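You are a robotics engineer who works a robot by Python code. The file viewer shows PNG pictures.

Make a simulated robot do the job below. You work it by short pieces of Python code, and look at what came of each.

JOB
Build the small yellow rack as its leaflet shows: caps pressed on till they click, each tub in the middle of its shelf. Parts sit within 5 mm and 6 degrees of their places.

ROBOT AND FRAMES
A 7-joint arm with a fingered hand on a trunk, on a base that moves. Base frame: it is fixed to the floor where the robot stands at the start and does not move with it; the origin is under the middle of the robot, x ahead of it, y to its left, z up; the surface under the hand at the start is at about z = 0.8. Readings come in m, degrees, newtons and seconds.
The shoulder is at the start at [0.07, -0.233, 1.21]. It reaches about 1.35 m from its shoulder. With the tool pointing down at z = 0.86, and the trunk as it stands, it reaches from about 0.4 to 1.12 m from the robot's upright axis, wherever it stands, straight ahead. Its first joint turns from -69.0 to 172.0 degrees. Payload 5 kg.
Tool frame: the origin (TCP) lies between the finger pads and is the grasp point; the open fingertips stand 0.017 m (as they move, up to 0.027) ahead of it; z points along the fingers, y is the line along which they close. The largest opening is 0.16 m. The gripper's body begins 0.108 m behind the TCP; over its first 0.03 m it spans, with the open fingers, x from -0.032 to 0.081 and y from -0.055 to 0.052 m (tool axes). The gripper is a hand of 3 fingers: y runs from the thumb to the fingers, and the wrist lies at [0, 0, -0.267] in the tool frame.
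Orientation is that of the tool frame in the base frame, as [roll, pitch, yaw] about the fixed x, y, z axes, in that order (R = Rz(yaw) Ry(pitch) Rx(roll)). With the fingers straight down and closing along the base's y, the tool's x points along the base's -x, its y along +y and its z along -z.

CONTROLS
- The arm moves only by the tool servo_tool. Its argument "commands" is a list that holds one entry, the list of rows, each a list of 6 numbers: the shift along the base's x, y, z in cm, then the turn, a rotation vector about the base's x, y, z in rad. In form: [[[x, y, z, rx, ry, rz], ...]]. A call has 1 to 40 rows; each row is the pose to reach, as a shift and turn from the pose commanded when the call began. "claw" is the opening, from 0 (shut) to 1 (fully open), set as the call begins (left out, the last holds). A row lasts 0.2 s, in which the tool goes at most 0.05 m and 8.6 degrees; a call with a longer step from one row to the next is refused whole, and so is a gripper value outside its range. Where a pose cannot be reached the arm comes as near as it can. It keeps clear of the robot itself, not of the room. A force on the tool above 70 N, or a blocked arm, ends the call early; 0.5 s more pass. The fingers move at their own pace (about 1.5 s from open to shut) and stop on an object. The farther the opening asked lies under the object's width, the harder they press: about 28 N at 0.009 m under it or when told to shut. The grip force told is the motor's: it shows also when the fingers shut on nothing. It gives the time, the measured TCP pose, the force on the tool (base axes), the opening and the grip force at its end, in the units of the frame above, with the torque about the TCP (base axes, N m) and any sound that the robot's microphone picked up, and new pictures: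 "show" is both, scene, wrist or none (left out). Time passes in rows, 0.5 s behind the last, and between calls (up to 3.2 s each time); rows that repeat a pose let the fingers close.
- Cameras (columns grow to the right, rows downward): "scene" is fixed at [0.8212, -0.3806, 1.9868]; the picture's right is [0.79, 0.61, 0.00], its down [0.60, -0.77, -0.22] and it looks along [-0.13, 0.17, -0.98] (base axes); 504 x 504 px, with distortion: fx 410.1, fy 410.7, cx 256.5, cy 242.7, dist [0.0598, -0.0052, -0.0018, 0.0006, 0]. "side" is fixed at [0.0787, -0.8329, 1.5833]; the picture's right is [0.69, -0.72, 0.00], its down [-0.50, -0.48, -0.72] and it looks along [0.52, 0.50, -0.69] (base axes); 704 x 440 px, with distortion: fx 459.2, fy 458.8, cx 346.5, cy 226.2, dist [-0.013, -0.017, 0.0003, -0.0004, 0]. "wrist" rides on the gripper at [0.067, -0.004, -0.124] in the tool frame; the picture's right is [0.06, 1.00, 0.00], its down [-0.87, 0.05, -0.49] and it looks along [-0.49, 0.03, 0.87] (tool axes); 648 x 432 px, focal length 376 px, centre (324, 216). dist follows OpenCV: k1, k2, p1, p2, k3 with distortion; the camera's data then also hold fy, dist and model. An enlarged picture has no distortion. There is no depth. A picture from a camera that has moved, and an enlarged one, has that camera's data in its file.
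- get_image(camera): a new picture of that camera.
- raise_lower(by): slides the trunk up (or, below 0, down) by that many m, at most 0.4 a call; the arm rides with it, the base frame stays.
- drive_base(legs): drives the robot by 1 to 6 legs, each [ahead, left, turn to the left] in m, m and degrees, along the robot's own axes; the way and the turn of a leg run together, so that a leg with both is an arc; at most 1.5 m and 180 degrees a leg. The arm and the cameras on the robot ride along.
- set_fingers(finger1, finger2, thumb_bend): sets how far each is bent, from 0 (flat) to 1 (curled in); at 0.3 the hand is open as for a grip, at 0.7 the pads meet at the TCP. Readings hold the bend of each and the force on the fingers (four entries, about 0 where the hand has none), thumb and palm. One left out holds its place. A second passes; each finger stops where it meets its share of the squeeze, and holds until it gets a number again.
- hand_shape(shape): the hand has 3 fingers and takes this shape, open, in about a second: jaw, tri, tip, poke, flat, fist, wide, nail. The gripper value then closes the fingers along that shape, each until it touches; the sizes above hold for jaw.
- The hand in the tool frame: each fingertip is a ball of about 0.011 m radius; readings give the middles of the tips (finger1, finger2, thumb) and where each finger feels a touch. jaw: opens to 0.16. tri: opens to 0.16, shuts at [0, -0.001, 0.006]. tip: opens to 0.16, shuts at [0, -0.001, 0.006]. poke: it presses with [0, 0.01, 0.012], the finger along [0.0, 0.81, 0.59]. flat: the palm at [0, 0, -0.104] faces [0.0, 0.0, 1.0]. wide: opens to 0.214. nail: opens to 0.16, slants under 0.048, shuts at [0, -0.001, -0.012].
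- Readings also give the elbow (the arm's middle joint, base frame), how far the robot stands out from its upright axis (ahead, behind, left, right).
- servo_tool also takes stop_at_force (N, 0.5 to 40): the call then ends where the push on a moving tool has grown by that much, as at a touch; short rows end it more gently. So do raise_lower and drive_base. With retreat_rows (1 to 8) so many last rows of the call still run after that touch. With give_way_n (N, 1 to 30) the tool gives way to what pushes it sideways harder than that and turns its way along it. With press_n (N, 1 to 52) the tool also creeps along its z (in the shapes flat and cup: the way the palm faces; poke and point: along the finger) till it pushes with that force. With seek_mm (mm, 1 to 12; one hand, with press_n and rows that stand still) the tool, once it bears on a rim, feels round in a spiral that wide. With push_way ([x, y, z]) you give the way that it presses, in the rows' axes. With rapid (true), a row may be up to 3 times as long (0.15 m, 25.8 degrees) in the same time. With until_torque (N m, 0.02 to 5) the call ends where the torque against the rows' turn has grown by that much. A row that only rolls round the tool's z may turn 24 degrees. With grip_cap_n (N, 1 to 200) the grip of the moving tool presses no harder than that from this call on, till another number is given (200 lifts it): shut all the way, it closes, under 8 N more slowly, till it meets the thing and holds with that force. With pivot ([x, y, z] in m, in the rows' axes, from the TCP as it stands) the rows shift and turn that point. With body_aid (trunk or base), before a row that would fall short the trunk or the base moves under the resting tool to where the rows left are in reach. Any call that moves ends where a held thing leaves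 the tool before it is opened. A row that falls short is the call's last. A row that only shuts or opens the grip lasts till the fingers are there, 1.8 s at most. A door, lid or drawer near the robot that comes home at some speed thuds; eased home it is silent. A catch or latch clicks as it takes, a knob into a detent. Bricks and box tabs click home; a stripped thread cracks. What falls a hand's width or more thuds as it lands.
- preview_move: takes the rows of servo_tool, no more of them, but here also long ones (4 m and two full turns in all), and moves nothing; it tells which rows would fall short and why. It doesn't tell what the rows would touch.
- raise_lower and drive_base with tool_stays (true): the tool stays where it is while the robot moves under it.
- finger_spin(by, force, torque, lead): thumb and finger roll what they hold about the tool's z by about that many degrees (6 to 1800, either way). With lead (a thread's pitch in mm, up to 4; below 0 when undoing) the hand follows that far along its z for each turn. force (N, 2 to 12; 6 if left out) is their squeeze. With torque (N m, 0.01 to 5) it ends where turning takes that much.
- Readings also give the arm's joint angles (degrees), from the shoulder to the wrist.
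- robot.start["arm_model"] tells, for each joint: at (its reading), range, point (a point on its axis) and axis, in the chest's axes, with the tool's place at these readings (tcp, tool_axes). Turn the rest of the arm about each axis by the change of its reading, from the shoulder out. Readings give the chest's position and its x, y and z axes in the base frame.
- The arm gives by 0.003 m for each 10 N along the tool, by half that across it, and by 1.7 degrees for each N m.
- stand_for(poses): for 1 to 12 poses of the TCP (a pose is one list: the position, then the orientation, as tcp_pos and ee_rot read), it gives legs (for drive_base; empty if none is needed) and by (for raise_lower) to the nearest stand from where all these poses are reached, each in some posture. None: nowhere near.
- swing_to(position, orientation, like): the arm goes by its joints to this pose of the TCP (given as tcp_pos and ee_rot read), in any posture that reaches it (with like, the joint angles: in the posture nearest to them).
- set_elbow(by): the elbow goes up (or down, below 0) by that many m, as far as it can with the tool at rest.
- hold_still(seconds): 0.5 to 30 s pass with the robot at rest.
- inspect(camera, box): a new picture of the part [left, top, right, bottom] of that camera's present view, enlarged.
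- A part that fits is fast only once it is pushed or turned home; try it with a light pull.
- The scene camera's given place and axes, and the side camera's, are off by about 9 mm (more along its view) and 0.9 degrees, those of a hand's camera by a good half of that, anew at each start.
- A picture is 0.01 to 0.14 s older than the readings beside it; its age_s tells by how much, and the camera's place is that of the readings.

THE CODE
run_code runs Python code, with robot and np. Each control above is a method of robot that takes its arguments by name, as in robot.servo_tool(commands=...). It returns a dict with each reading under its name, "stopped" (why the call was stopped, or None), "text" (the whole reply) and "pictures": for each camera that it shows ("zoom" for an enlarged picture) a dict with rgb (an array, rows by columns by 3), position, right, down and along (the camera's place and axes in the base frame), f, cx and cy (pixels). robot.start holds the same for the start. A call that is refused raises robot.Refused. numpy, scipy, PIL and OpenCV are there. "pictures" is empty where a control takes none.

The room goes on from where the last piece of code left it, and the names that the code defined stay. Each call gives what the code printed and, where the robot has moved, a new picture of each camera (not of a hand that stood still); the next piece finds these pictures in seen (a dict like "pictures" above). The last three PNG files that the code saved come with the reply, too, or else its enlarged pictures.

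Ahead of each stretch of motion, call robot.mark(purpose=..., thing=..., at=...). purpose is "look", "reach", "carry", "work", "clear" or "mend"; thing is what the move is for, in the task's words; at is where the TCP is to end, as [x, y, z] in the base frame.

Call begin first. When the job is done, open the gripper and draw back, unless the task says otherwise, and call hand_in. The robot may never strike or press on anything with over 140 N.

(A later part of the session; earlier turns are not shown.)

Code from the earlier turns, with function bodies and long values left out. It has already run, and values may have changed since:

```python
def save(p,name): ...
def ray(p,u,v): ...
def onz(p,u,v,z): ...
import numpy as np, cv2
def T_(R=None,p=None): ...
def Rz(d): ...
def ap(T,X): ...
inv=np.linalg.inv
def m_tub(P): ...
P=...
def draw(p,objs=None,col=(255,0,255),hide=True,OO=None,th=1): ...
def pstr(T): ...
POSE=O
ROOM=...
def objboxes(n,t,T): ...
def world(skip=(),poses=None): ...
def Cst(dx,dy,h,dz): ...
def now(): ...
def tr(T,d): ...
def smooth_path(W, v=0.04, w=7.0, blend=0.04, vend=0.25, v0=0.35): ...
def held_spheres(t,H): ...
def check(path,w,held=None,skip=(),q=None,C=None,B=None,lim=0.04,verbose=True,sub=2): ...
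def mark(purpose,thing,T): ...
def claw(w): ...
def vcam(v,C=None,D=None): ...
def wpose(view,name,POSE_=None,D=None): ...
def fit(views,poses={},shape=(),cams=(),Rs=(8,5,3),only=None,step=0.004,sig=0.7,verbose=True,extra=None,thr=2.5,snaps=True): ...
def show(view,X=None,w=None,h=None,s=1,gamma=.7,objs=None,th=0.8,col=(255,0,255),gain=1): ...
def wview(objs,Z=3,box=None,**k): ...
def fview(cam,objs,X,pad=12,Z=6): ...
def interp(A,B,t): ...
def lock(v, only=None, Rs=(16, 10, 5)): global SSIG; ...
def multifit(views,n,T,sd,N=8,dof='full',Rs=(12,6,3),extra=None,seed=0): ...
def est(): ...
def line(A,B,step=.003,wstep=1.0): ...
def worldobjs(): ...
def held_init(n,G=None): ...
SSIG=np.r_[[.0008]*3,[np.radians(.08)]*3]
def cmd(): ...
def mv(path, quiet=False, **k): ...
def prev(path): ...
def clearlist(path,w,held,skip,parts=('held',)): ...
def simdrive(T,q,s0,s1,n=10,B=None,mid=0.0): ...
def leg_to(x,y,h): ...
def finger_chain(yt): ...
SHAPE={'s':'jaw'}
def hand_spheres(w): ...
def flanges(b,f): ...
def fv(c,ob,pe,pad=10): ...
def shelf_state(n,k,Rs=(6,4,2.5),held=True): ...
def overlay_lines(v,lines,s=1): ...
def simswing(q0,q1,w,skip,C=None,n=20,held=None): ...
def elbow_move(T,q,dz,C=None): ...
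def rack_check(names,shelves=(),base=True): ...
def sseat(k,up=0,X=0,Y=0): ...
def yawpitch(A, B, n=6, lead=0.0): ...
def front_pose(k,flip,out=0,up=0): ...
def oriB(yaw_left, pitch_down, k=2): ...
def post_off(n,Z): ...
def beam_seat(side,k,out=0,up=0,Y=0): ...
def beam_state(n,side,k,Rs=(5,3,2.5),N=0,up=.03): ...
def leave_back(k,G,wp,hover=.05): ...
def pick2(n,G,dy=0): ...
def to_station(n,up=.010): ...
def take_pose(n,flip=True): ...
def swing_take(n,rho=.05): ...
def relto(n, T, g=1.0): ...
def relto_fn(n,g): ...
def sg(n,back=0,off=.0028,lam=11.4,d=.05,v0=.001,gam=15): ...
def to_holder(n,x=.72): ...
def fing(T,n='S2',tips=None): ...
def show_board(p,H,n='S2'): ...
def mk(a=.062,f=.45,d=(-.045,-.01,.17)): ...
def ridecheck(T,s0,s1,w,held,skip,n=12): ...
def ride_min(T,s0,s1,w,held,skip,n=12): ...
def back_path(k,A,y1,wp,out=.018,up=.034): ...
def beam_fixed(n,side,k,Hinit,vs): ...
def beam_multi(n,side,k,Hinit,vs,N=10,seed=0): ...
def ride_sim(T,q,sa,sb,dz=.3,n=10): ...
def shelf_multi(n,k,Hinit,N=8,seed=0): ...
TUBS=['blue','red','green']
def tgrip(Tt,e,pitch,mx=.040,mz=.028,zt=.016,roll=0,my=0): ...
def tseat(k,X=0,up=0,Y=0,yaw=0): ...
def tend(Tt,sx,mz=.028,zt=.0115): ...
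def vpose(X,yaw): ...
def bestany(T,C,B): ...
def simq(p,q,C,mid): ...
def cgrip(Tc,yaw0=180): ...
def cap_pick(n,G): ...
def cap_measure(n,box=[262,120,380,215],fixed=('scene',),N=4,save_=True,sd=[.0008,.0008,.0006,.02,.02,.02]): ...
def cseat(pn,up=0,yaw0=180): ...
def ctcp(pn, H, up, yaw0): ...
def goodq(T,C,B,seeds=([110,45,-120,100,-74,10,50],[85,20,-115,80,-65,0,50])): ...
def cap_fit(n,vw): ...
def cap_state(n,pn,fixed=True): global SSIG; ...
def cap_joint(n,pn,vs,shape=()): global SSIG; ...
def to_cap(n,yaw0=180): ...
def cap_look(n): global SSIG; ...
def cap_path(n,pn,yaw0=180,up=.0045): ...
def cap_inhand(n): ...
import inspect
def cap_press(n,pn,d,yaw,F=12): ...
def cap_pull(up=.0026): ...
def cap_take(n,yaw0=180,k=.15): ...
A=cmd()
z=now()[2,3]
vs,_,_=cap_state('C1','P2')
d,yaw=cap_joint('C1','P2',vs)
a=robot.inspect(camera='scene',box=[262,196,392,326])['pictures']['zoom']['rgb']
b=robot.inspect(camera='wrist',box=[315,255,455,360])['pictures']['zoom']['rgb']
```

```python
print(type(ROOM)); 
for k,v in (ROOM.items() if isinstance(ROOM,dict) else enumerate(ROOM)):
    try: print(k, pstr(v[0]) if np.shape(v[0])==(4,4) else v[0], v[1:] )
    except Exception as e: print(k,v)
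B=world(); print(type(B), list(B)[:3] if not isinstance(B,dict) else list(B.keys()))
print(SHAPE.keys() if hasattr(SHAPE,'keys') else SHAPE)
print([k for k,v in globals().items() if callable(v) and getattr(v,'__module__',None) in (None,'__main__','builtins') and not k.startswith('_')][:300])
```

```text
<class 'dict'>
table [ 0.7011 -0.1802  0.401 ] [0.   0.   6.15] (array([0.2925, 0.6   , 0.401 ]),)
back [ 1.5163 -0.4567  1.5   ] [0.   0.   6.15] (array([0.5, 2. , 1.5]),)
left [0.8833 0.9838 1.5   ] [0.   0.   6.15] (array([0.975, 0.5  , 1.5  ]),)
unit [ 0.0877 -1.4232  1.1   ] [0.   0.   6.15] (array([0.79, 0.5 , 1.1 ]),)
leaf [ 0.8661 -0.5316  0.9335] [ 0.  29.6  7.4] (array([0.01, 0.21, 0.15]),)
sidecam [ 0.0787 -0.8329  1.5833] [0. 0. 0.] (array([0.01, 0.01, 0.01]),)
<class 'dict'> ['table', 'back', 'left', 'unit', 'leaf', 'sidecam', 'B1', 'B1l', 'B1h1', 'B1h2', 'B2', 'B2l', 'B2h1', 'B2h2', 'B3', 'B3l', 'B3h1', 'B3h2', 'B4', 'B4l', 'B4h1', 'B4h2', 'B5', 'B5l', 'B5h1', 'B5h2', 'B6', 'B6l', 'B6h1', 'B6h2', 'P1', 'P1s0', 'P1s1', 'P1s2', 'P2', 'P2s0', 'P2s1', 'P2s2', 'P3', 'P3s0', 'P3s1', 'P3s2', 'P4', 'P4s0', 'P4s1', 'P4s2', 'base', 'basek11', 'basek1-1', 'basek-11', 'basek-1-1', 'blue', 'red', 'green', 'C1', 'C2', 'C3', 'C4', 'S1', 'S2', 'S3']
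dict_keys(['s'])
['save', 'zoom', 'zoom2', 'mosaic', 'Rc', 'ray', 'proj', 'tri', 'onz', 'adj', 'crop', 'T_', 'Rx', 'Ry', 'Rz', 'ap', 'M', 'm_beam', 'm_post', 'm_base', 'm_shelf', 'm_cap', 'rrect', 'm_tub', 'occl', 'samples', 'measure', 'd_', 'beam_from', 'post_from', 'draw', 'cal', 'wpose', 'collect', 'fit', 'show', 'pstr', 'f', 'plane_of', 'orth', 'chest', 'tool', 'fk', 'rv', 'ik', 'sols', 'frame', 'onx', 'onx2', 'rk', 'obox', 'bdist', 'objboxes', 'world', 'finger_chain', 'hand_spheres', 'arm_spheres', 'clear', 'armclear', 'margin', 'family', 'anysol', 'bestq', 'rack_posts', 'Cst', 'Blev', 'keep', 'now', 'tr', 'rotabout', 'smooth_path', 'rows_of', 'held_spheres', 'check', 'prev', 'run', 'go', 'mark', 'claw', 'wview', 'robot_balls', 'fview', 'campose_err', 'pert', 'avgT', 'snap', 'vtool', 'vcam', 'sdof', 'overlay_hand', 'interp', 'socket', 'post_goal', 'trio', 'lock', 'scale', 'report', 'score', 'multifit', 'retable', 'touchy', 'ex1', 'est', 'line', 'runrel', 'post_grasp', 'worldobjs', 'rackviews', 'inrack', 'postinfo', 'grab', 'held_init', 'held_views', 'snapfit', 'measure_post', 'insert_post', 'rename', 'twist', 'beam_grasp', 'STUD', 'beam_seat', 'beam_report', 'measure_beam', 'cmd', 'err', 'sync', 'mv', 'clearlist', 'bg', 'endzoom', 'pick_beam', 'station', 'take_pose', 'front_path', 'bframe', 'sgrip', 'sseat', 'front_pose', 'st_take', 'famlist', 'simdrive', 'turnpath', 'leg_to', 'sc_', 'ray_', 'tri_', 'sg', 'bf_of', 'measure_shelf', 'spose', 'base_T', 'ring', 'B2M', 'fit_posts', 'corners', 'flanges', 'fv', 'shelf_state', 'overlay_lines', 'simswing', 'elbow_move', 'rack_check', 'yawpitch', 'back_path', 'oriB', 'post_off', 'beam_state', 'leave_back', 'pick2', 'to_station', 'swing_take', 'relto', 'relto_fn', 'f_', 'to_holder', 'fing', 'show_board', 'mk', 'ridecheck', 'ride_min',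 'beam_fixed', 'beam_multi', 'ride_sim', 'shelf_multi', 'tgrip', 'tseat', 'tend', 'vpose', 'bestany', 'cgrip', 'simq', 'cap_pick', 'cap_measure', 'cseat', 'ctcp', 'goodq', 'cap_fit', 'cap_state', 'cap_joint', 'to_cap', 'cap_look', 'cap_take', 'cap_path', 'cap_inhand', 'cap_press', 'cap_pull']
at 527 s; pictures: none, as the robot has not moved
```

```python
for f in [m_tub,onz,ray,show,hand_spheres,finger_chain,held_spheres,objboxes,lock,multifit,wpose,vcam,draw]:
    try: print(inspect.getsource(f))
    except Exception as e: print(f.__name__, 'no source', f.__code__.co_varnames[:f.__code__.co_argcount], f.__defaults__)
pe=np.array([ap(POSE[n][1],[x,y,z]) for n in TUBS for x in(-.07,.12) for y in(-.05,.05) for z in(0,.05)])
vsc=fv('scene',worldobjs(),pe,4)
print(vsc.keys())
vw=wview(worldobjs(),Z=4,box=[315,255,455,360]); vw['balls']=[(c,r_-.002) for c,r_ in vw['balls']]
f=fit([vsc,vw],{n:'plane' for n in TUBS},shape=('tL','tW','tH','tLb','tWb'),only=TUBS,Rs=(6,4,3),step=.002)
print({k:round(v,4) for k,v in P.items() if k.startswith('t')},[pstr(POSE[n][1]) for n in TUBS])
save(show(vsc,w=1100),'l1.png'); save(show(vw,w=1100),'l2.png')
```

```text
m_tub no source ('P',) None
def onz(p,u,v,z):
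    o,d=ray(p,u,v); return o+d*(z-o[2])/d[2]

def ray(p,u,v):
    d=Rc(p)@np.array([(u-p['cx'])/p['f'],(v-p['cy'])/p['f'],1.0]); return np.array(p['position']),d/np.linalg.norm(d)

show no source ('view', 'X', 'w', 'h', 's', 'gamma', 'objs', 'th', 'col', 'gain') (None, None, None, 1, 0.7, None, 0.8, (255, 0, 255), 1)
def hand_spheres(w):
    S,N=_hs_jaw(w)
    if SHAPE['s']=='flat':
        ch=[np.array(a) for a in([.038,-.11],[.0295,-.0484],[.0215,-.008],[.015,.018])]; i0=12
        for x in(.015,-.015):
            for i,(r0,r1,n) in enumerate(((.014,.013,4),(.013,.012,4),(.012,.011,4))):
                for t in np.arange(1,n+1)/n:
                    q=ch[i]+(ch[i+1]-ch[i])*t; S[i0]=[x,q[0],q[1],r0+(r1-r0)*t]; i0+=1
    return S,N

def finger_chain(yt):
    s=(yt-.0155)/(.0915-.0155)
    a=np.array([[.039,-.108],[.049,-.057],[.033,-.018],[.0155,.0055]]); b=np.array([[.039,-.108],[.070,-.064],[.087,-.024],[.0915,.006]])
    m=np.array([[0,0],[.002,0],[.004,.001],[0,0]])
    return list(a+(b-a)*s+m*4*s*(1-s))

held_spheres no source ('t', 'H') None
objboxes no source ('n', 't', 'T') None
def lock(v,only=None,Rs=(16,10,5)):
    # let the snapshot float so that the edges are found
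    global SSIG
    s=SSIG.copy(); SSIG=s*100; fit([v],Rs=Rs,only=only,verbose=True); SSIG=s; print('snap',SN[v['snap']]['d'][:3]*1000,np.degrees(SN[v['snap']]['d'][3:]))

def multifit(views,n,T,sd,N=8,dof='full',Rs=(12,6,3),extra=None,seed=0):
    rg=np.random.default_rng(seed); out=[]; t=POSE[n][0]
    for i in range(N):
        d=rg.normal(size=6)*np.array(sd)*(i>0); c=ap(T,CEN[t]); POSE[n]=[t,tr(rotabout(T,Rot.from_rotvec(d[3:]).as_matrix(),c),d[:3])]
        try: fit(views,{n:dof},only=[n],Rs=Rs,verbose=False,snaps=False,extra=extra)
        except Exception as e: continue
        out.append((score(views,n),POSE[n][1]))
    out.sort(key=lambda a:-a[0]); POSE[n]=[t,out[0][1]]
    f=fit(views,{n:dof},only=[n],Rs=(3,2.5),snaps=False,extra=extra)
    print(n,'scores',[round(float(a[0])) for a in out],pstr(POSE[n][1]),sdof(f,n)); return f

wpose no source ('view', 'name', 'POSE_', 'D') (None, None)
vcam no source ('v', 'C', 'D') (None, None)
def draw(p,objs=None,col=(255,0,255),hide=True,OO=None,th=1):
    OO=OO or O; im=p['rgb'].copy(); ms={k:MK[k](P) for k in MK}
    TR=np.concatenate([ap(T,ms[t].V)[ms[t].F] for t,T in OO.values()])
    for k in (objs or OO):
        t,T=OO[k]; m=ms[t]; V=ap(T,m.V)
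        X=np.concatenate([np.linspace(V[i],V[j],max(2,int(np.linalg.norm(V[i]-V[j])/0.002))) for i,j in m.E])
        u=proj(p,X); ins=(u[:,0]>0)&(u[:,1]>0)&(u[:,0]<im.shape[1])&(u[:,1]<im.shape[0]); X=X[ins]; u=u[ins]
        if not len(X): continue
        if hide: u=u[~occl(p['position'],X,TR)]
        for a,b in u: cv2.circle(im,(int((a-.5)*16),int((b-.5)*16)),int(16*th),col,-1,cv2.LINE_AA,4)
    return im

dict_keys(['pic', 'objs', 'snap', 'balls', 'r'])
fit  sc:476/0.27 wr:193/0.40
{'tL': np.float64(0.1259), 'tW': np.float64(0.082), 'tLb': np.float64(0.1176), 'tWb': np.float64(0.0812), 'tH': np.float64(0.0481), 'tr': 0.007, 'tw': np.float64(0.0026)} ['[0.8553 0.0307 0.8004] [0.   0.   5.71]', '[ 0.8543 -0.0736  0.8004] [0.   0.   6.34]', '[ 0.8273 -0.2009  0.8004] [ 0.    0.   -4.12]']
at 527 s; pictures: l1.png, l2.png
```

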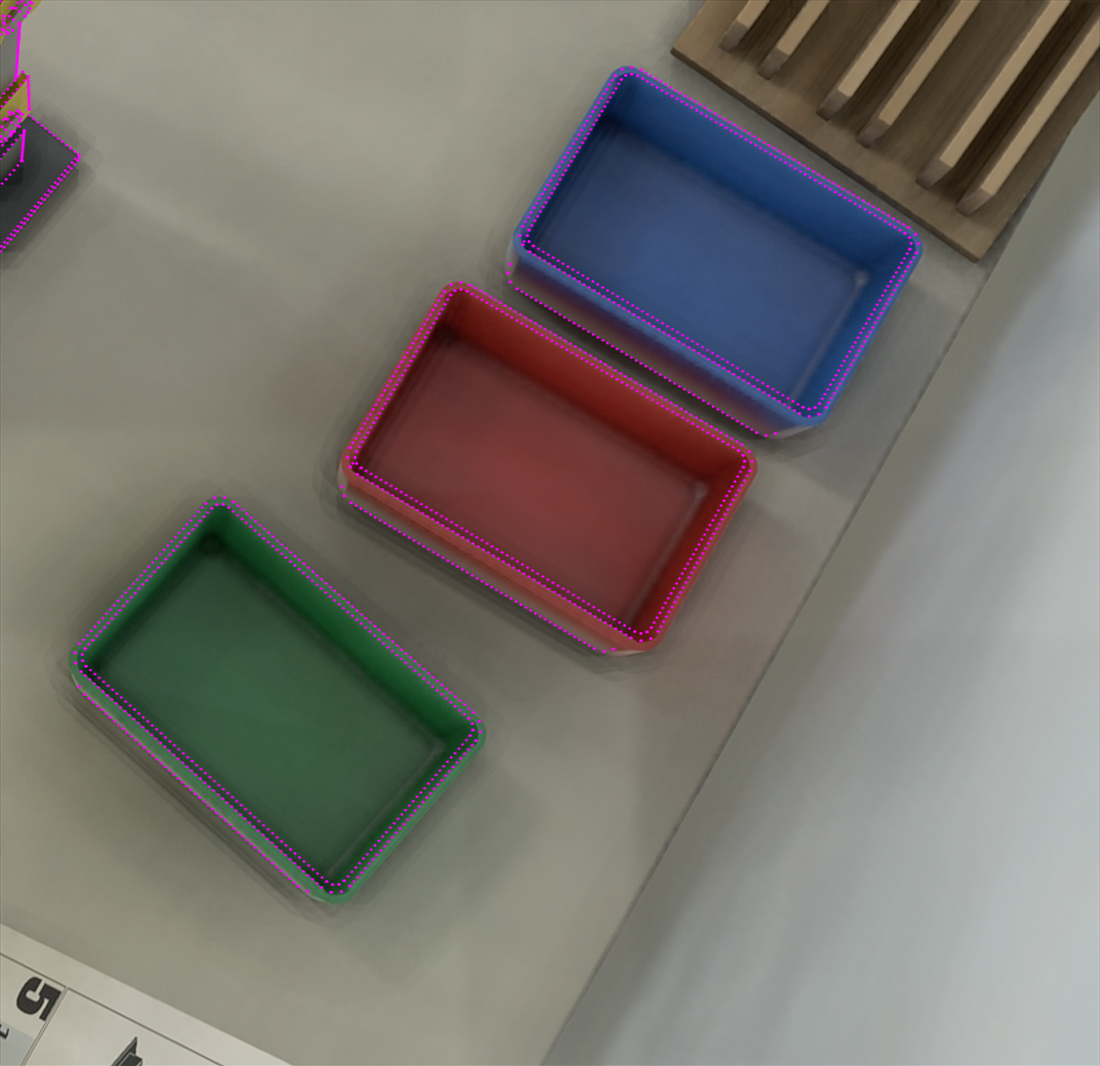

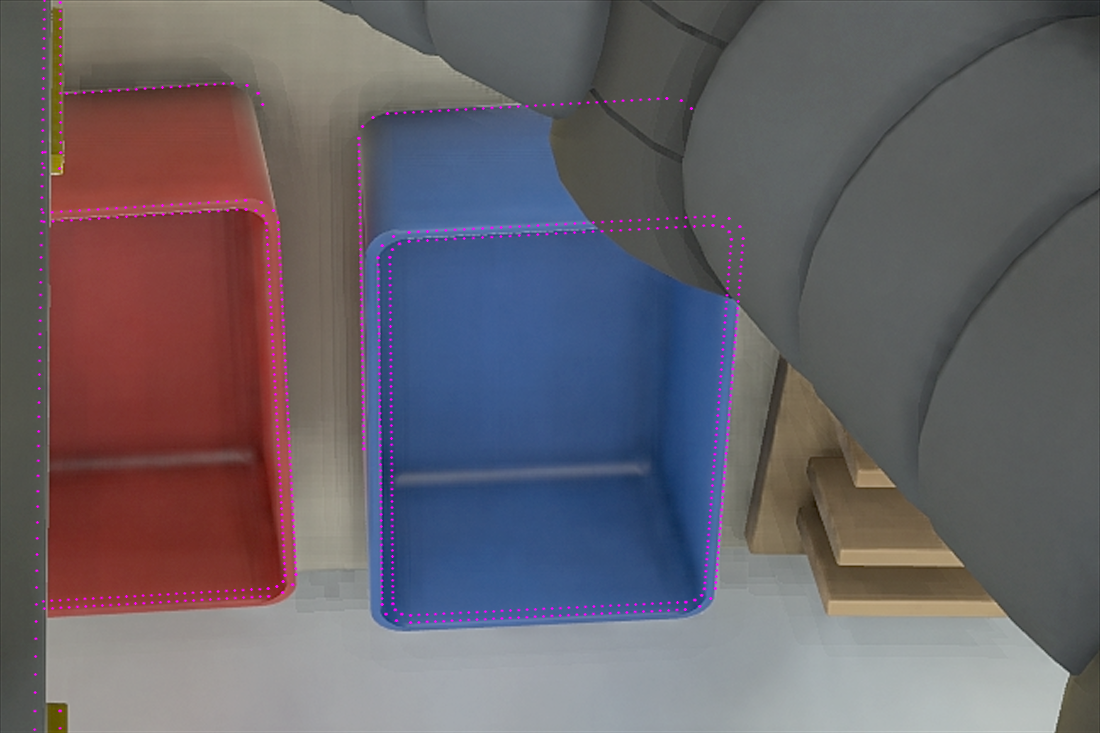

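```python
P0=dict(P); T0={n:POSE[n][1].copy() for n in TUBS}; res=[]
for L,Wd,Hh in [(.128,.085,.049),(.130,.085,.050),(.129,.0845,.0485),(.130,.086,.048),(.128,.084,.050)]:
    P.update(tL=L,tW=Wd,tH=Hh,tLb=L-.004,tWb=Wd-.002,tw=.0026)
    for n in TUBS: POSE[n][1]=T0[n]@T_(np.eye(3),[.0012,-.0013,0])
    f=fit([vsc,vw],{n:'plane' for n in TUBS},shape=('tL','tW','tH','tLb','tWb','tw'),only=TUBS,Rs=(4,3,2.5),step=.002,verbose=False)
    e=np.concatenate(f['r']); sc=int((np.abs(e)<.7).sum())
    res.append((sc,dict(P),{n:POSE[n][1].copy() for n in TUBS}))
    print(sc,len(e),{k:round(float(v),4) for k,v in P.items() if k.startswith('t')},[pstr(POSE[n][1]) for n in TUBS])
res.sort(key=lambda a:-a[0]); P.update(res[0][1])
for n in TUBS: POSE[n][1]=res[0][2][n]
save(show(vsc,w=1100),'l1.png'); save(show(vw,w=1100),'l2.png')
```

```text
530 705 {'tL': 0.1297, 'tW': 0.085, 'tLb': 0.1179, 'tWb': 0.0826, 'tH': 0.0497, 'tr': 0.007, 'tw': 0.003} ['[0.8558 0.0287 0.8004] [0.  0.  5.7]', '[ 0.8551 -0.0754  0.8004] [0.   0.   6.29]', '[ 0.8283 -0.2027  0.8004] [ 0.    0.   -4.15]']
544 711 {'tL': 0.1296, 'tW': 0.0849, 'tLb': 0.1249, 'tWb': 0.0819, 'tH': 0.05, 'tr': 0.007, 'tw': 0.0029} ['[0.8558 0.0285 0.8004] [0.   0.   5.68]', '[ 0.8551 -0.0755  0.8004] [0.   0.   6.28]', '[ 0.8283 -0.2026  0.8004] [ 0.    0.   -4.16]']
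607 732 {'tL': 0.1298, 'tW': 0.0849, 'tLb': 0.1251, 'tWb': 0.0781, 'tH': 0.0486, 'tr': 0.007, 'tw': 0.0029} ['[0.8558 0.0291 0.8004] [0.   0.   5.69]', '[ 0.8551 -0.075   0.8004] [0.  0.  6.3]', '[ 0.8283 -0.2024  0.8004] [ 0.    0.   -4.15]']
553 723 {'tL': 0.1297, 'tW': 0.0849, 'tLb': 0.125, 'tWb': 0.0833, 'tH': 0.0496, 'tr': 0.007, 'tw': 0.0029} ['[0.8558 0.0287 0.8004] [0.   0.   5.71]', '[ 0.8551 -0.0754  0.8004] [0.   0.   6.29]', '[ 0.8283 -0.2026  0.8004] [ 0.    0.   -4.14]']
559 709 {'tL': 0.1283, 'tW': 0.0849, 'tLb': 0.1216, 'tWb': 0.0784, 'tH': 0.0482, 'tr': 0.007, 'tw': 0.0029} ['[0.8567 0.0294 0.8004] [0.   0.   5.69]', '[ 0.8559 -0.0748  0.8004] [0.   0.   6.31]', '[ 0.8289 -0.2024  0.8004] [ 0.    0.   -4.15]']
at 527 s; pictures: l1.png, l2.png
```

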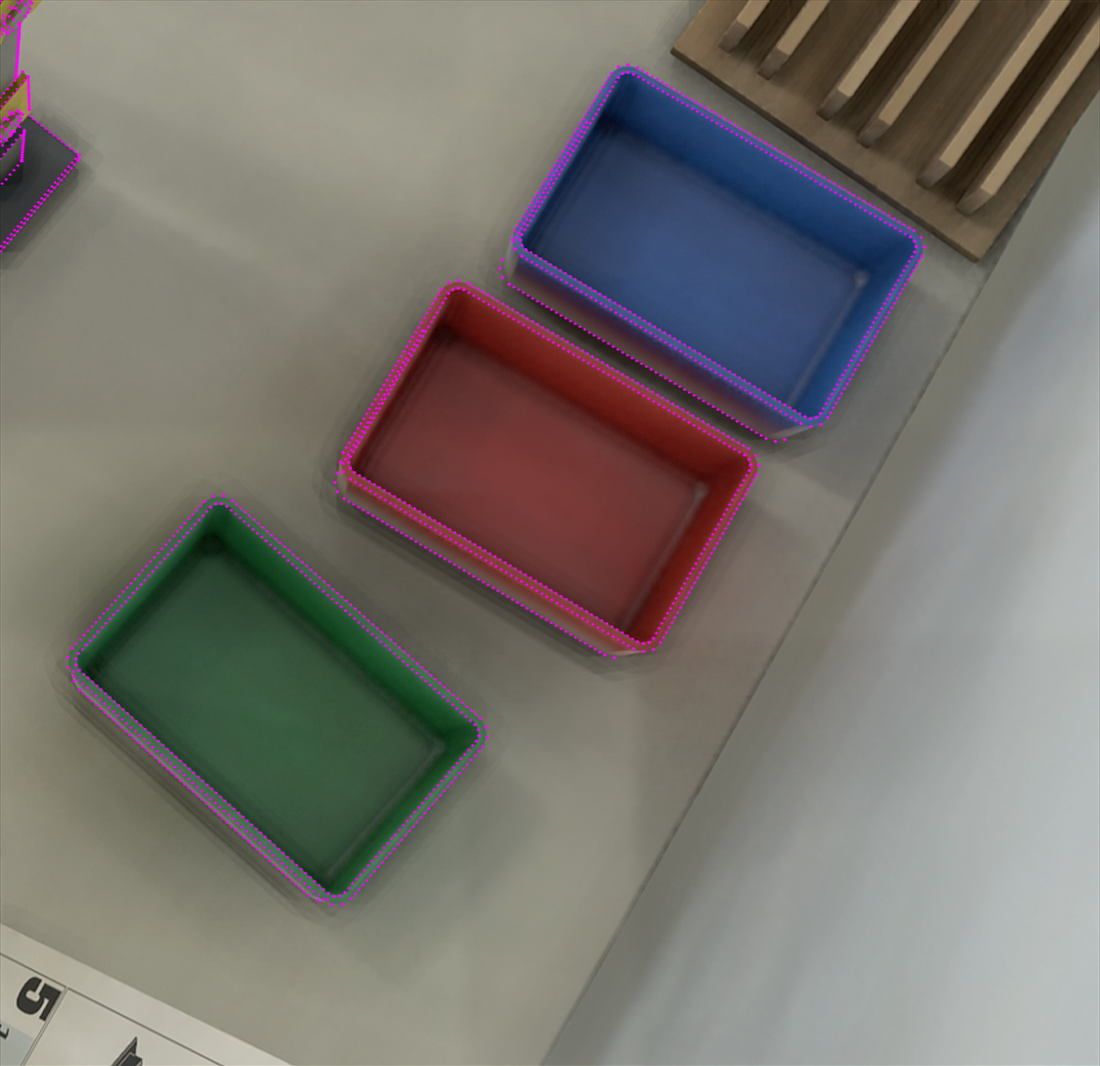

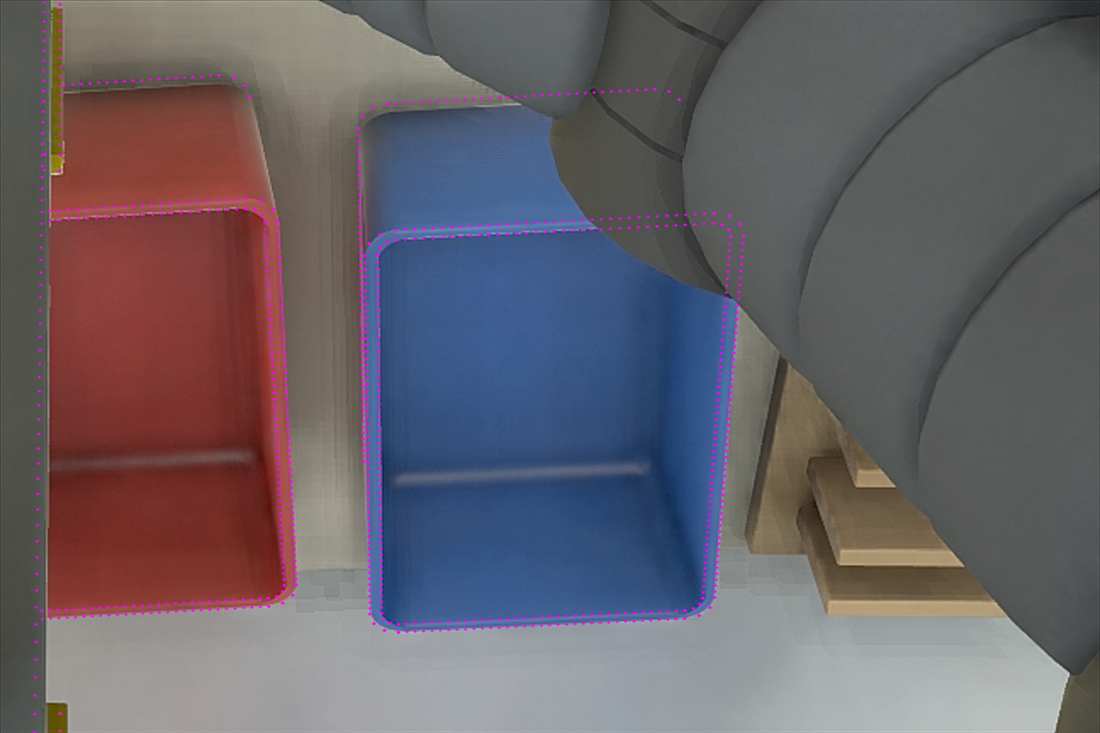

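```python
P.update(tL=.1299,tW=.085,tH=.0492,tLb=.124,tWb=.080,tw=.003)
pic=vsc['pic']; print(pic['rgb'].shape, [k for k in pic])
s=pic['rgb'].shape[1]/1100
c=vcam(vsc); print(type(c), c.keys() if hasattr(c,'keys') else len(c))
```

```text
(825, 851, 3) ['rgb', 'f', 'cx', 'cy', 'position', 'right', 'down', 'along', 'cam', 'lin']
<class 'dict'> dict_keys(['rgb', 'f', 'cx', 'cy', 'position', 'right', 'down', 'along', 'cam', 'lin'])
at 527 s; pictures: none, as the robot has not moved
```

```python
for u,v in [(980,288),(760,680),(540,1065)]:
    X=onz(c,u*s,v*s,.8004); print(X.round(4),[round(float(ap(inv(POSE[n][1]),X)[0]),4) for n in('blue','red')], round(float(Rz(6.15)[:3,0]@X*1-0),4) if Rz(6.15).shape==(3,3) else round(float(Rz(6.15)[:3,0]@X),4))
# holder corners
for u,v in [(672,50),(978,258)]:
    X=onz(c,u*s,v*s,.8064); print('holder',X.round(4),ap(inv(POSE['blue'][1]),X).round(4))
print([ (a,b) for a,b in zip(*[hand_spheres(.142)[1],hand_spheres(.142)[0].round(4).tolist()])])
```

```text
[0.9456 0.0935 0.8004] [0.0957, 0.1084] 0.9501
[ 0.965  -0.0801  0.8004] [0.0978, 0.1086] 0.9508
[ 0.9819 -0.2424  0.8004] [0.0986, 0.1076] 0.9503
holder [0.7994 0.0964 0.8064] [-0.0494  0.0725  0.006 ]
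holder [0.9378 0.1003 0.8064] [0.0886 0.0627 0.006 ]
[('finger', [0.0, -0.0463, -0.0968, 0.0141]), ('finger', [0.0, -0.0536, -0.0856, 0.0142]), ('finger', [0.0, -0.0609, -0.0743, 0.0144]), ('finger', [0.0, -0.0682, -0.0631, 0.0145]), ('finger', [0.0, -0.0717, -0.053, 0.014]), ('finger', [0.0, -0.0751, -0.043, 0.0135]), ('finger', [0.0, -0.0786, -0.0329, 0.013]), ('finger', [0.0, -0.082, -0.0228, 0.0125]), ('tip', [0.0, -0.082, -0.0156, 0.0121]), ('tip', [0.0, -0.082, -0.0084, 0.0118]), ('tip', [0.0, -0.082, -0.0013, 0.0114]), ('tip', [0.0, -0.082, 0.0059, 0.011]), ('finger', [0.015, 0.0463, -0.0968, 0.0141]), ('finger', [0.015, 0.0536, -0.0856, 0.0142]), ('finger', [0.015, 0.0609, -0.0743, 0.0144]), ('finger', [0.015, 0.0682, -0.0631, 0.0145]), ('finger', [0.015, 0.0717, -0.053, 0.014]), ('finger', [0.015, 0.0751, -0.043, 0.0135]), ('finger', [0.015, 0.0786, -0.0329, 0.013]), ('finger', [0.015, 0.082, -0.0228, 0.0125]), ('tip', [0.015, 0.082, -0.0156, 0.0121]), ('tip', [0.015, 0.082, -0.0084, 0.0118]), ('tip', [0.015, 0.082, -0.0013, 0.0114]), ('tip', [0.015, 0.082, 0.0059, 0.011]), ('finger', [-0.015, 0.0463, -0.0968, 0.0141]), ('finger', [-0.015, 0.0536, -0.0856, 0.0142]), ('finger', [-0.015, 0.0609, -0.0743, 0.0144]), ('finger', [-0.015, 0.0682, -0.0631, 0.0145]), ('finger', [-0.015, 0.0717, -0.053, 0.014]), ('finger', [-0.015, 0.0751, -0.043, 0.0135]), ('finger', [-0.015, 0.0786, -0.0329, 0.013]), ('finger', [-0.015, 0.082, -0.0228, 0.0125]), ('tip', [-0.015, 0.082, -0.0156, 0.0121]), ('tip', [-0.015, 0.082, -0.0084, 0.0118]), ('tip', [-0.015, 0.082, -0.0013, 0.0114]), ('tip', [-0.015, 0.082, 0.0059, 0.011]), ('palm', [0.0, -0.024, -0.135, 0.035]), ('palm', [0.0, 0.0, -0.135, 0.035]), ('palm', [0.0, 0.024, -0.135, 0.035]), ('palm', [0.0, -0.024, -0.155, 0.035]), ('palm',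 [0.0, 0.0, -0.155, 0.035]), ('palm', [0.0, 0.024, -0.155, 0.035]), ('cam', [0.068, -0.004, -0.133, 0.02]), ('cam', [0.078, -0.004, -0.15, 0.02]), ('cam', [0.05, 0.0, -0.15, 0.02]), ('cam', [0.065, 0.0, -0.18, 0.015]), ('flange', [0.0, 0.0, -0.19, 0.045]), ('flange', [0.0, 0.0, -0.215, 0.045]), ('flange', [0.0, 0.0, -0.24, 0.045]), ('wrist', [0.0, 0.0, -0.267, 0.055])]
at 527 s; pictures: none, as the robot has not moved
```

```python
A=cmd(); Gb=tend(POSE['blue'][1],-1); print(pstr(Gb))
wb=.139
Gb0=Gb@T_(np.eye(3),[0,.0012,0]); Hv=tr(Gb0,[0,0,.065])
p0=[A]+smooth_path([A,tr(A,[0,0,.028])],v=.02,v0=.3,vend=.9)
W=[p0[-1],tr(A,[.005,.012,.055]),T_(interp(A,Hv,.3)[:3,:3],[.58,.02,1.235]),T_(interp(A,Hv,.8)[:3,:3],[.79,.035,1.07]),tr(Hv,[-.012,0,.035]),Hv]
p1=smooth_path(W,v=.045,w=8,blend=.03,v0=.5,vend=.12); print(len(p1))
o=check(p0[1:]+p1+line(Hv,Gb0,.02),wb,skip=('C1','blue'),lim=.06); print(np.round(o[::3]).astype(int))
prev(p0+p1+line(Hv,Gb0,.02))
Bx=world()
for k in('B2','B2l','B3','B3l','B6','B6l','S1','S2','S3','C4'):
    b=Bx[k]; Tl=inv(POSE['base'][1])@b[0]; ext=np.abs(Tl[:3,:3])@b[1]; print(k,((Tl[:3,3]-ext)*1000).round(1),((Tl[:3,3]+ext)*1000).round(1))
```

```text
[0.8553 0.0291 0.8399] [180.     0.   -84.31]
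17
rows 24 ikbad [] margin 13 q7 -48.0 94.0 qend [  79.   -0. -123.   37.  -60.   18.  -48.] {'tip': '13mm back@19', 'finger': '13mm back@19', 'palm': '47mm back@19', 'wrist': '51mm back@19', 'flange': '61mm back@19', 'fore': '70mm C4@23'}
[[ 115   36 -117  129  -69    8   94]
 [ 118   35 -114  128  -70   13   93]
 [ 117   25 -115  114  -69   17   68]
 [ 112   18 -120   99  -65   17   37]
 [ 105   12 -124   81  -61   19    5]
 [  96    7 -128   64  -58   21  -24]
 [  88    3 -128   49  -58   22  -39]
 [  83    1 -125   43  -60   19  -44]]
preview: every row is in reach
B2 [  80.8 -153.9   82. ] [ 85.1 154.1 112.1]
B2l [  69.1 -126.9   81.4] [ 85.1 127.1 102.1]
B3 [  81.4 -153.7  322.2] [ 86.8 154.3 352.6]
B3l [  70.  -126.7  321.4] [ 86.7 127.3 342.6]
B6 [  80.8 -153.9  202. ] [ 85.1 154.1 232.1]
B6l [  69.1 -126.9  201.4] [ 85.1 127.1 222.1]
S1 [ -80.  -127.   102.3] [ 80.1 127.  111.6]
S2 [ -80.  -127.   222.3] [ 80.1 127.  231.6]
S3 [ -80.  -127.8  342.3] [ 80.  126.2 351.6]
C4 [ 56.3 125.6 359.2] [ 84.9 154.2 373.2]
at 527 s; pictures: scene, wrist, side
```

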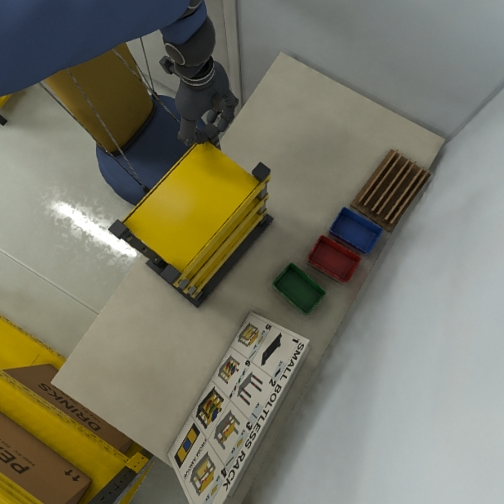

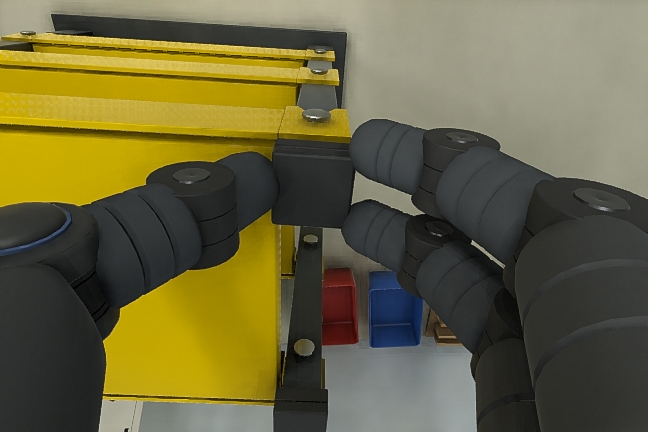

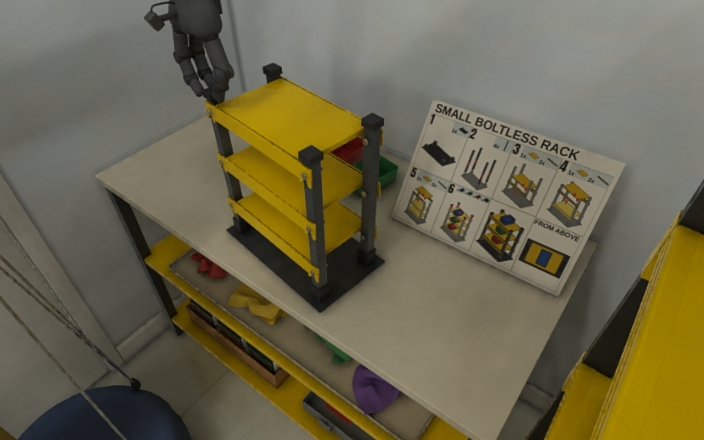

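```python
mark('clear','cap',p0[-1]); r=mv(p0,claw=claw(.040))
mark('reach','blue tub',Gb0); r=mv(p1+[p1[-1]],claw=claw(wb))
print(r['fingertips'])
def tub_look(n,others=None,Z=2,box=None,shape=(),fixed=('scene',),sig=(.002,.1)):
    ob=worldobjs(); vw=wview(ob,Z=Z,box=box); vw['balls']=[(c,r_-.002) for c,r_ in vw['balls']]
    pe=np.array([ap(POSE[n][1],[x,y,z]) for x in(-.07,.07) for y in(-.05,.05) for z in(0,.05)])
    vs=[vw]+[fv(c,ob,pe,6) for c in fixed]
    c0=POSE[n][1].copy(); global SSIG
    s=SSIG.copy(); SSIG=np.r_[[sig[0]]*3,[np.radians(sig[1])]*3]
    f=fit(vs,{n:'plane'},shape=shape,only=[n]+list(others or []),Rs=(12,8,5,3),step=.002); SSIG=s
    print(n,pstr(POSE[n][1]),'moved',pstr(inv(c0)@POSE[n][1]),'est-cmd',((est()[:3,3]-cmd()[:3,3])*1000).round(1),{k:round(float(P[k]),4) for k in shape})
    save(show(vw,w=1200),'l1.png')
    for i,v in enumerate(vs[1:]): save(show(v,w=700),'l%d.png'%(i+2))
    return vs
vs=tub_look('blue',['red'])
```

```text
t 529.7 stop None | tcp [0.4756, -0.0994, 1.208] err [ 0.9  2.  -0.8] [-0.1  -0.1   0.06] F [-0.7, 0.3, -0.1] M [0.0, -0.02, 0.03] w 0.0395 g 0.1 q [117, 36, -115, 129, -70, 10, 95] {}
t 533.5 stop None | tcp [0.8534, 0.0298, 0.9032] err [-0.7  0.8 -1.7] [-0.01  0.1  -0.09] F [-0.1, 0.4, -0.4] M [0.03, -0.06, -0.01] w 0.1389 g 0.1 q [87, 3, -126, 49, -59, 20, -40] {}
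[[0.0148, 0.0795, 0.0062], [-0.0152, 0.0796, 0.0062], [0.0003, -0.0818, 0.0047]]
fit  wr:165/0.63 sc:207/0.50
blue [0.8554 0.0301 0.8004] [0.   0.   5.73] moved [-0.0004  0.001   0.    ] [0.   0.   0.04] est-cmd [ 0.1  0.9 -1.3] {}
at 534 s; pictures: scene, wrist, side, l1.png, l2.png
```

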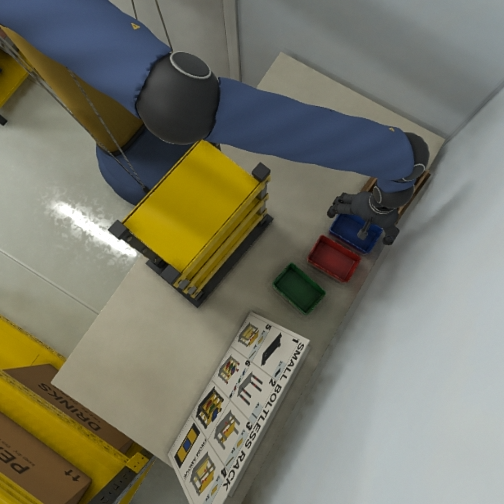

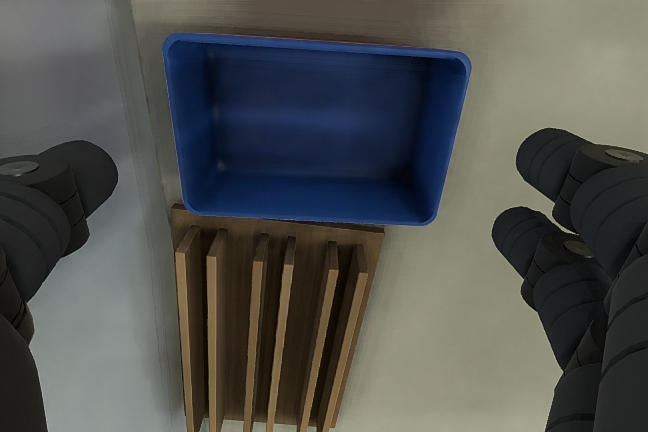

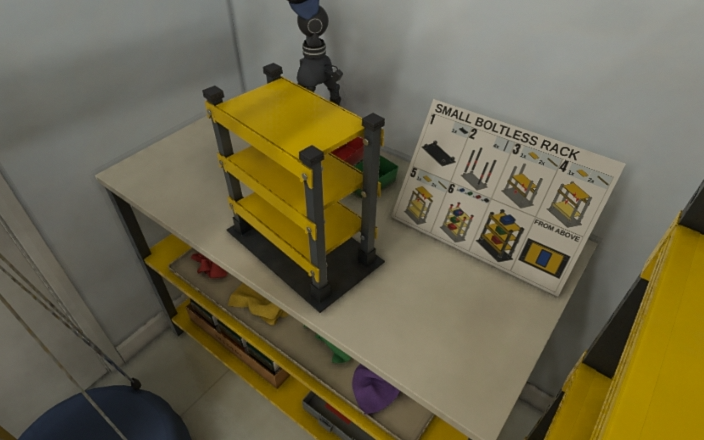

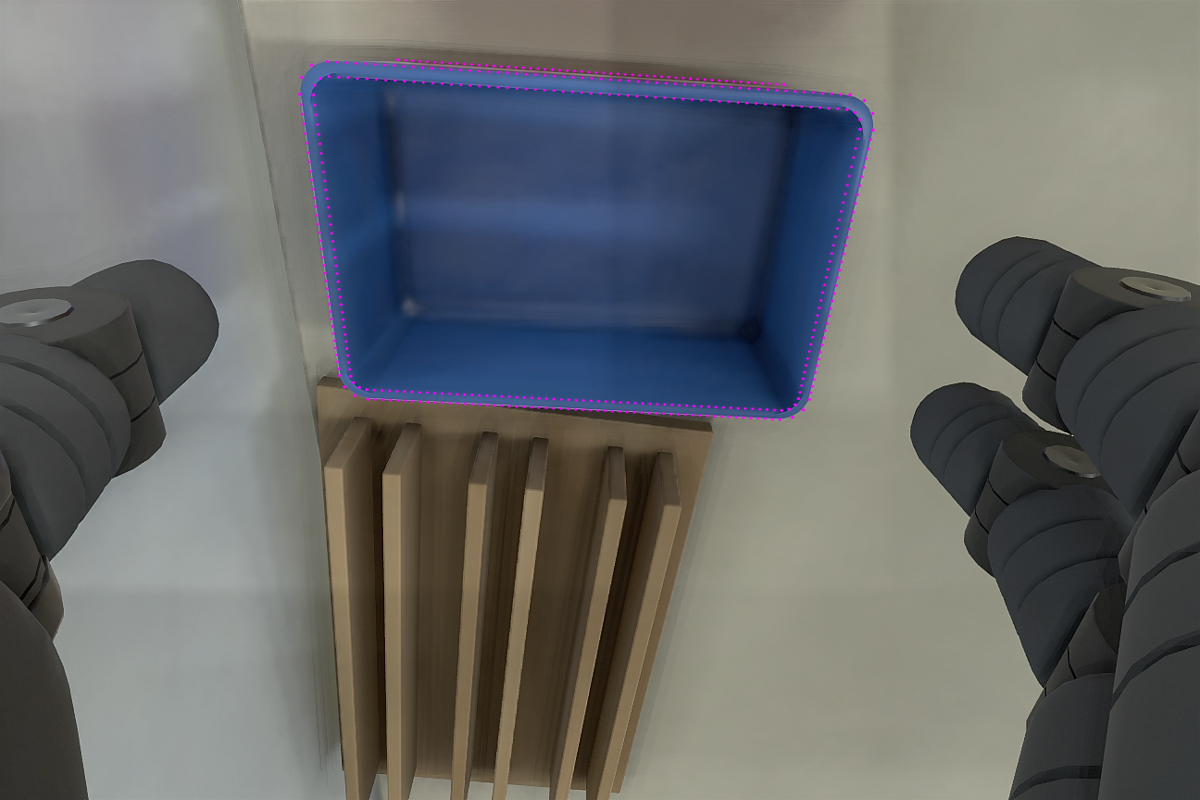

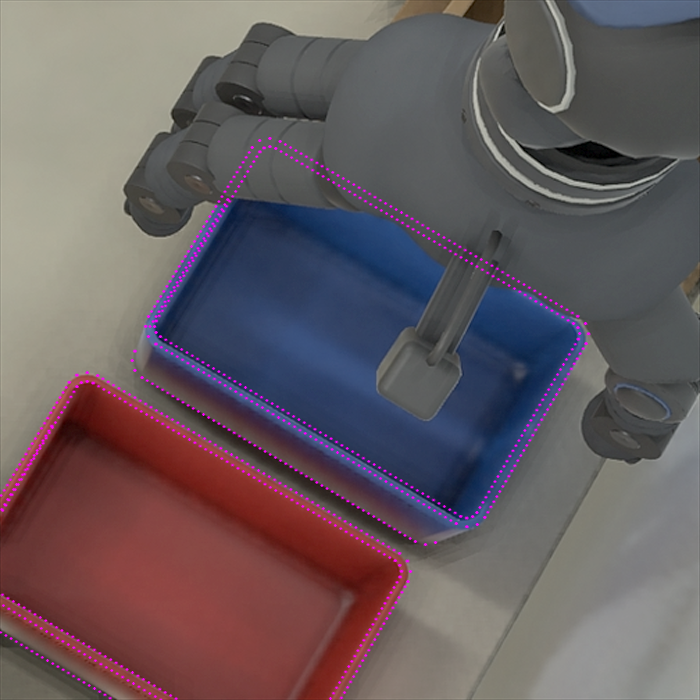

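```python
POSE['blue'][1]=res[0][2]['blue'].copy()
s_=SSIG.copy(); SSIG=np.r_[[.002]*3,[np.radians(.15)]*3]
f=fit(vs[:1],{},only=['blue'],Rs=(12,8,5,3),step=.002)
f=fit(vs,{'blue':'plane'},shape=('tH',),only=['blue','red'],Rs=(4,3,2.5),step=.002); SSIG=s_
print(pstr(POSE['blue'][1]),P['tH'],'in tool',pstr(inv(est())@POSE['blue'][1]),'est-cmd',((est()[:3,3]-cmd()[:3,3])*1000).round(1))
save(show(vs[0],w=1200),'l1.png'); save(show(vs[1],w=700),'l2.png')
```

```text
fit  wr:166/0.64
fit  wr:164/0.52 sc:212/0.56
[0.8555 0.0294 0.8004] [0.   0.   5.74] 0.04793586550458809 in tool [-0.0002 -0.0013  0.1021] [-179.87    0.12  -90.07] est-cmd [ 0.3  0.3 -2.4]
at 534 s; pictures: l1.png, l2.png
```

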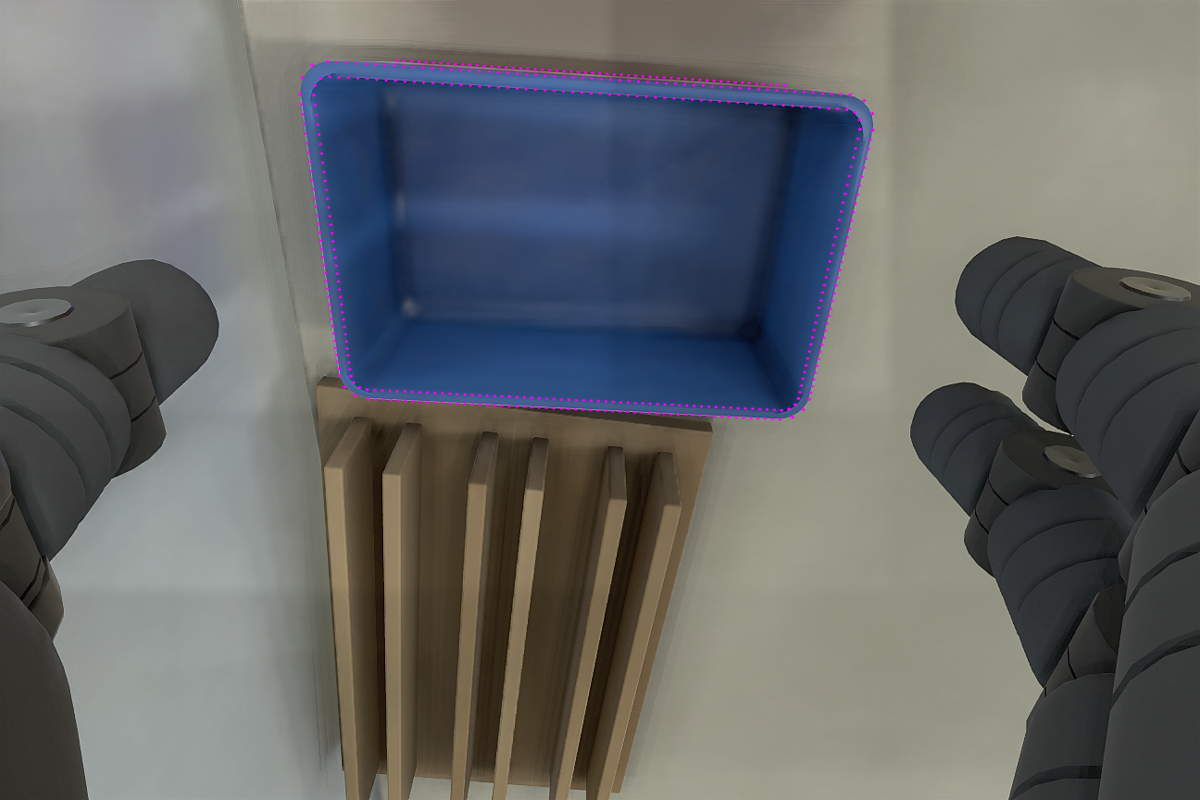

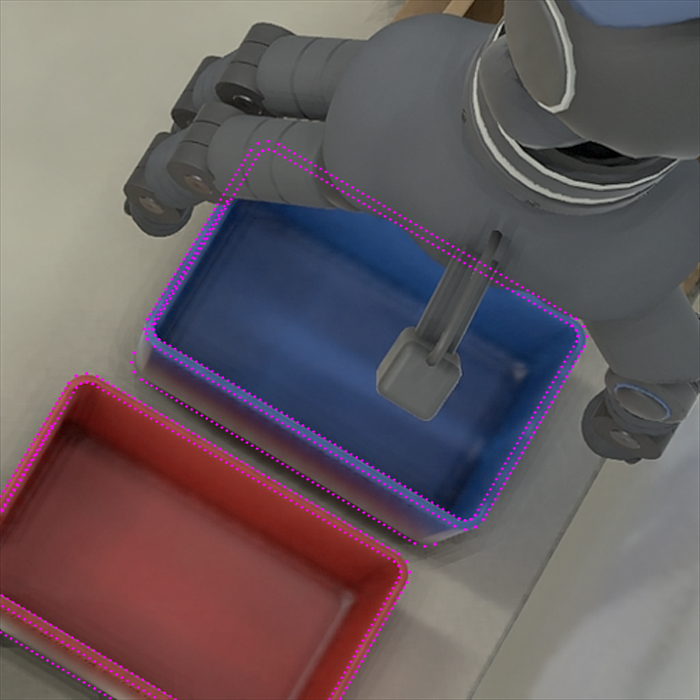

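```python
P['tH']=.0485; P['tLb']=.120; P['tWb']=.076
Gb0=tend(POSE['blue'][1],-1,mz=.027)@T_(np.eye(3),[0,.0007,0])
p=smooth_path([cmd(),Gb0],v=.015,v0=.4,vend=.2); print(len(p))
r=mv(p); print(r['finger forces'])
if not r['stopped'] and max(r['finger forces'])<3:
    r=mv([Gb0]*3,claw=0); print(r['finger forces'],r['fingertips'])
```

```text
7
t 535.4 stop None | tcp [0.8539, 0.0317, 0.8381] err [-0.4  2.4 -0.8] [-0.11  0.09 -0.14] F [-0.1, -0.2, 1.1] M [-0.02, -0.04, 0.03] w 0.1389 g 0.1 q [81, 1, -125, 41, -59, 19, -44] {}
[0.1, 0.0, 0.0, 0.0, 0.1, 0.0]
t 537.4 stop None | tcp [0.8534, 0.0313, 0.8376] err [-0.9  2.  -1.3] [-0.1  -0.01 -0.14] F [-0.9, 0.6, 0.4] M [0.0, -0.03, 0.03] w 0.1216 g 27.6 q [81, 1, -125, 42, -59, 19, -44] {'mean force': [-0.13, -0.13, 0.11], 'touch': [[0.0151, 0.064, 0.006], [-0.0149, 0.0636, 0.0058], [0.0, -0.0652, -0.0019]]}
[13.8, 14.3, 0.0, 0.1, 28.0, 0.0] [[0.0147, 0.0708, 0.0063], [-0.0155, 0.0707, 0.0061], [-0.0003, -0.0722, 0.0049]]
at 537 s; pictures: scene, wrist, side
```

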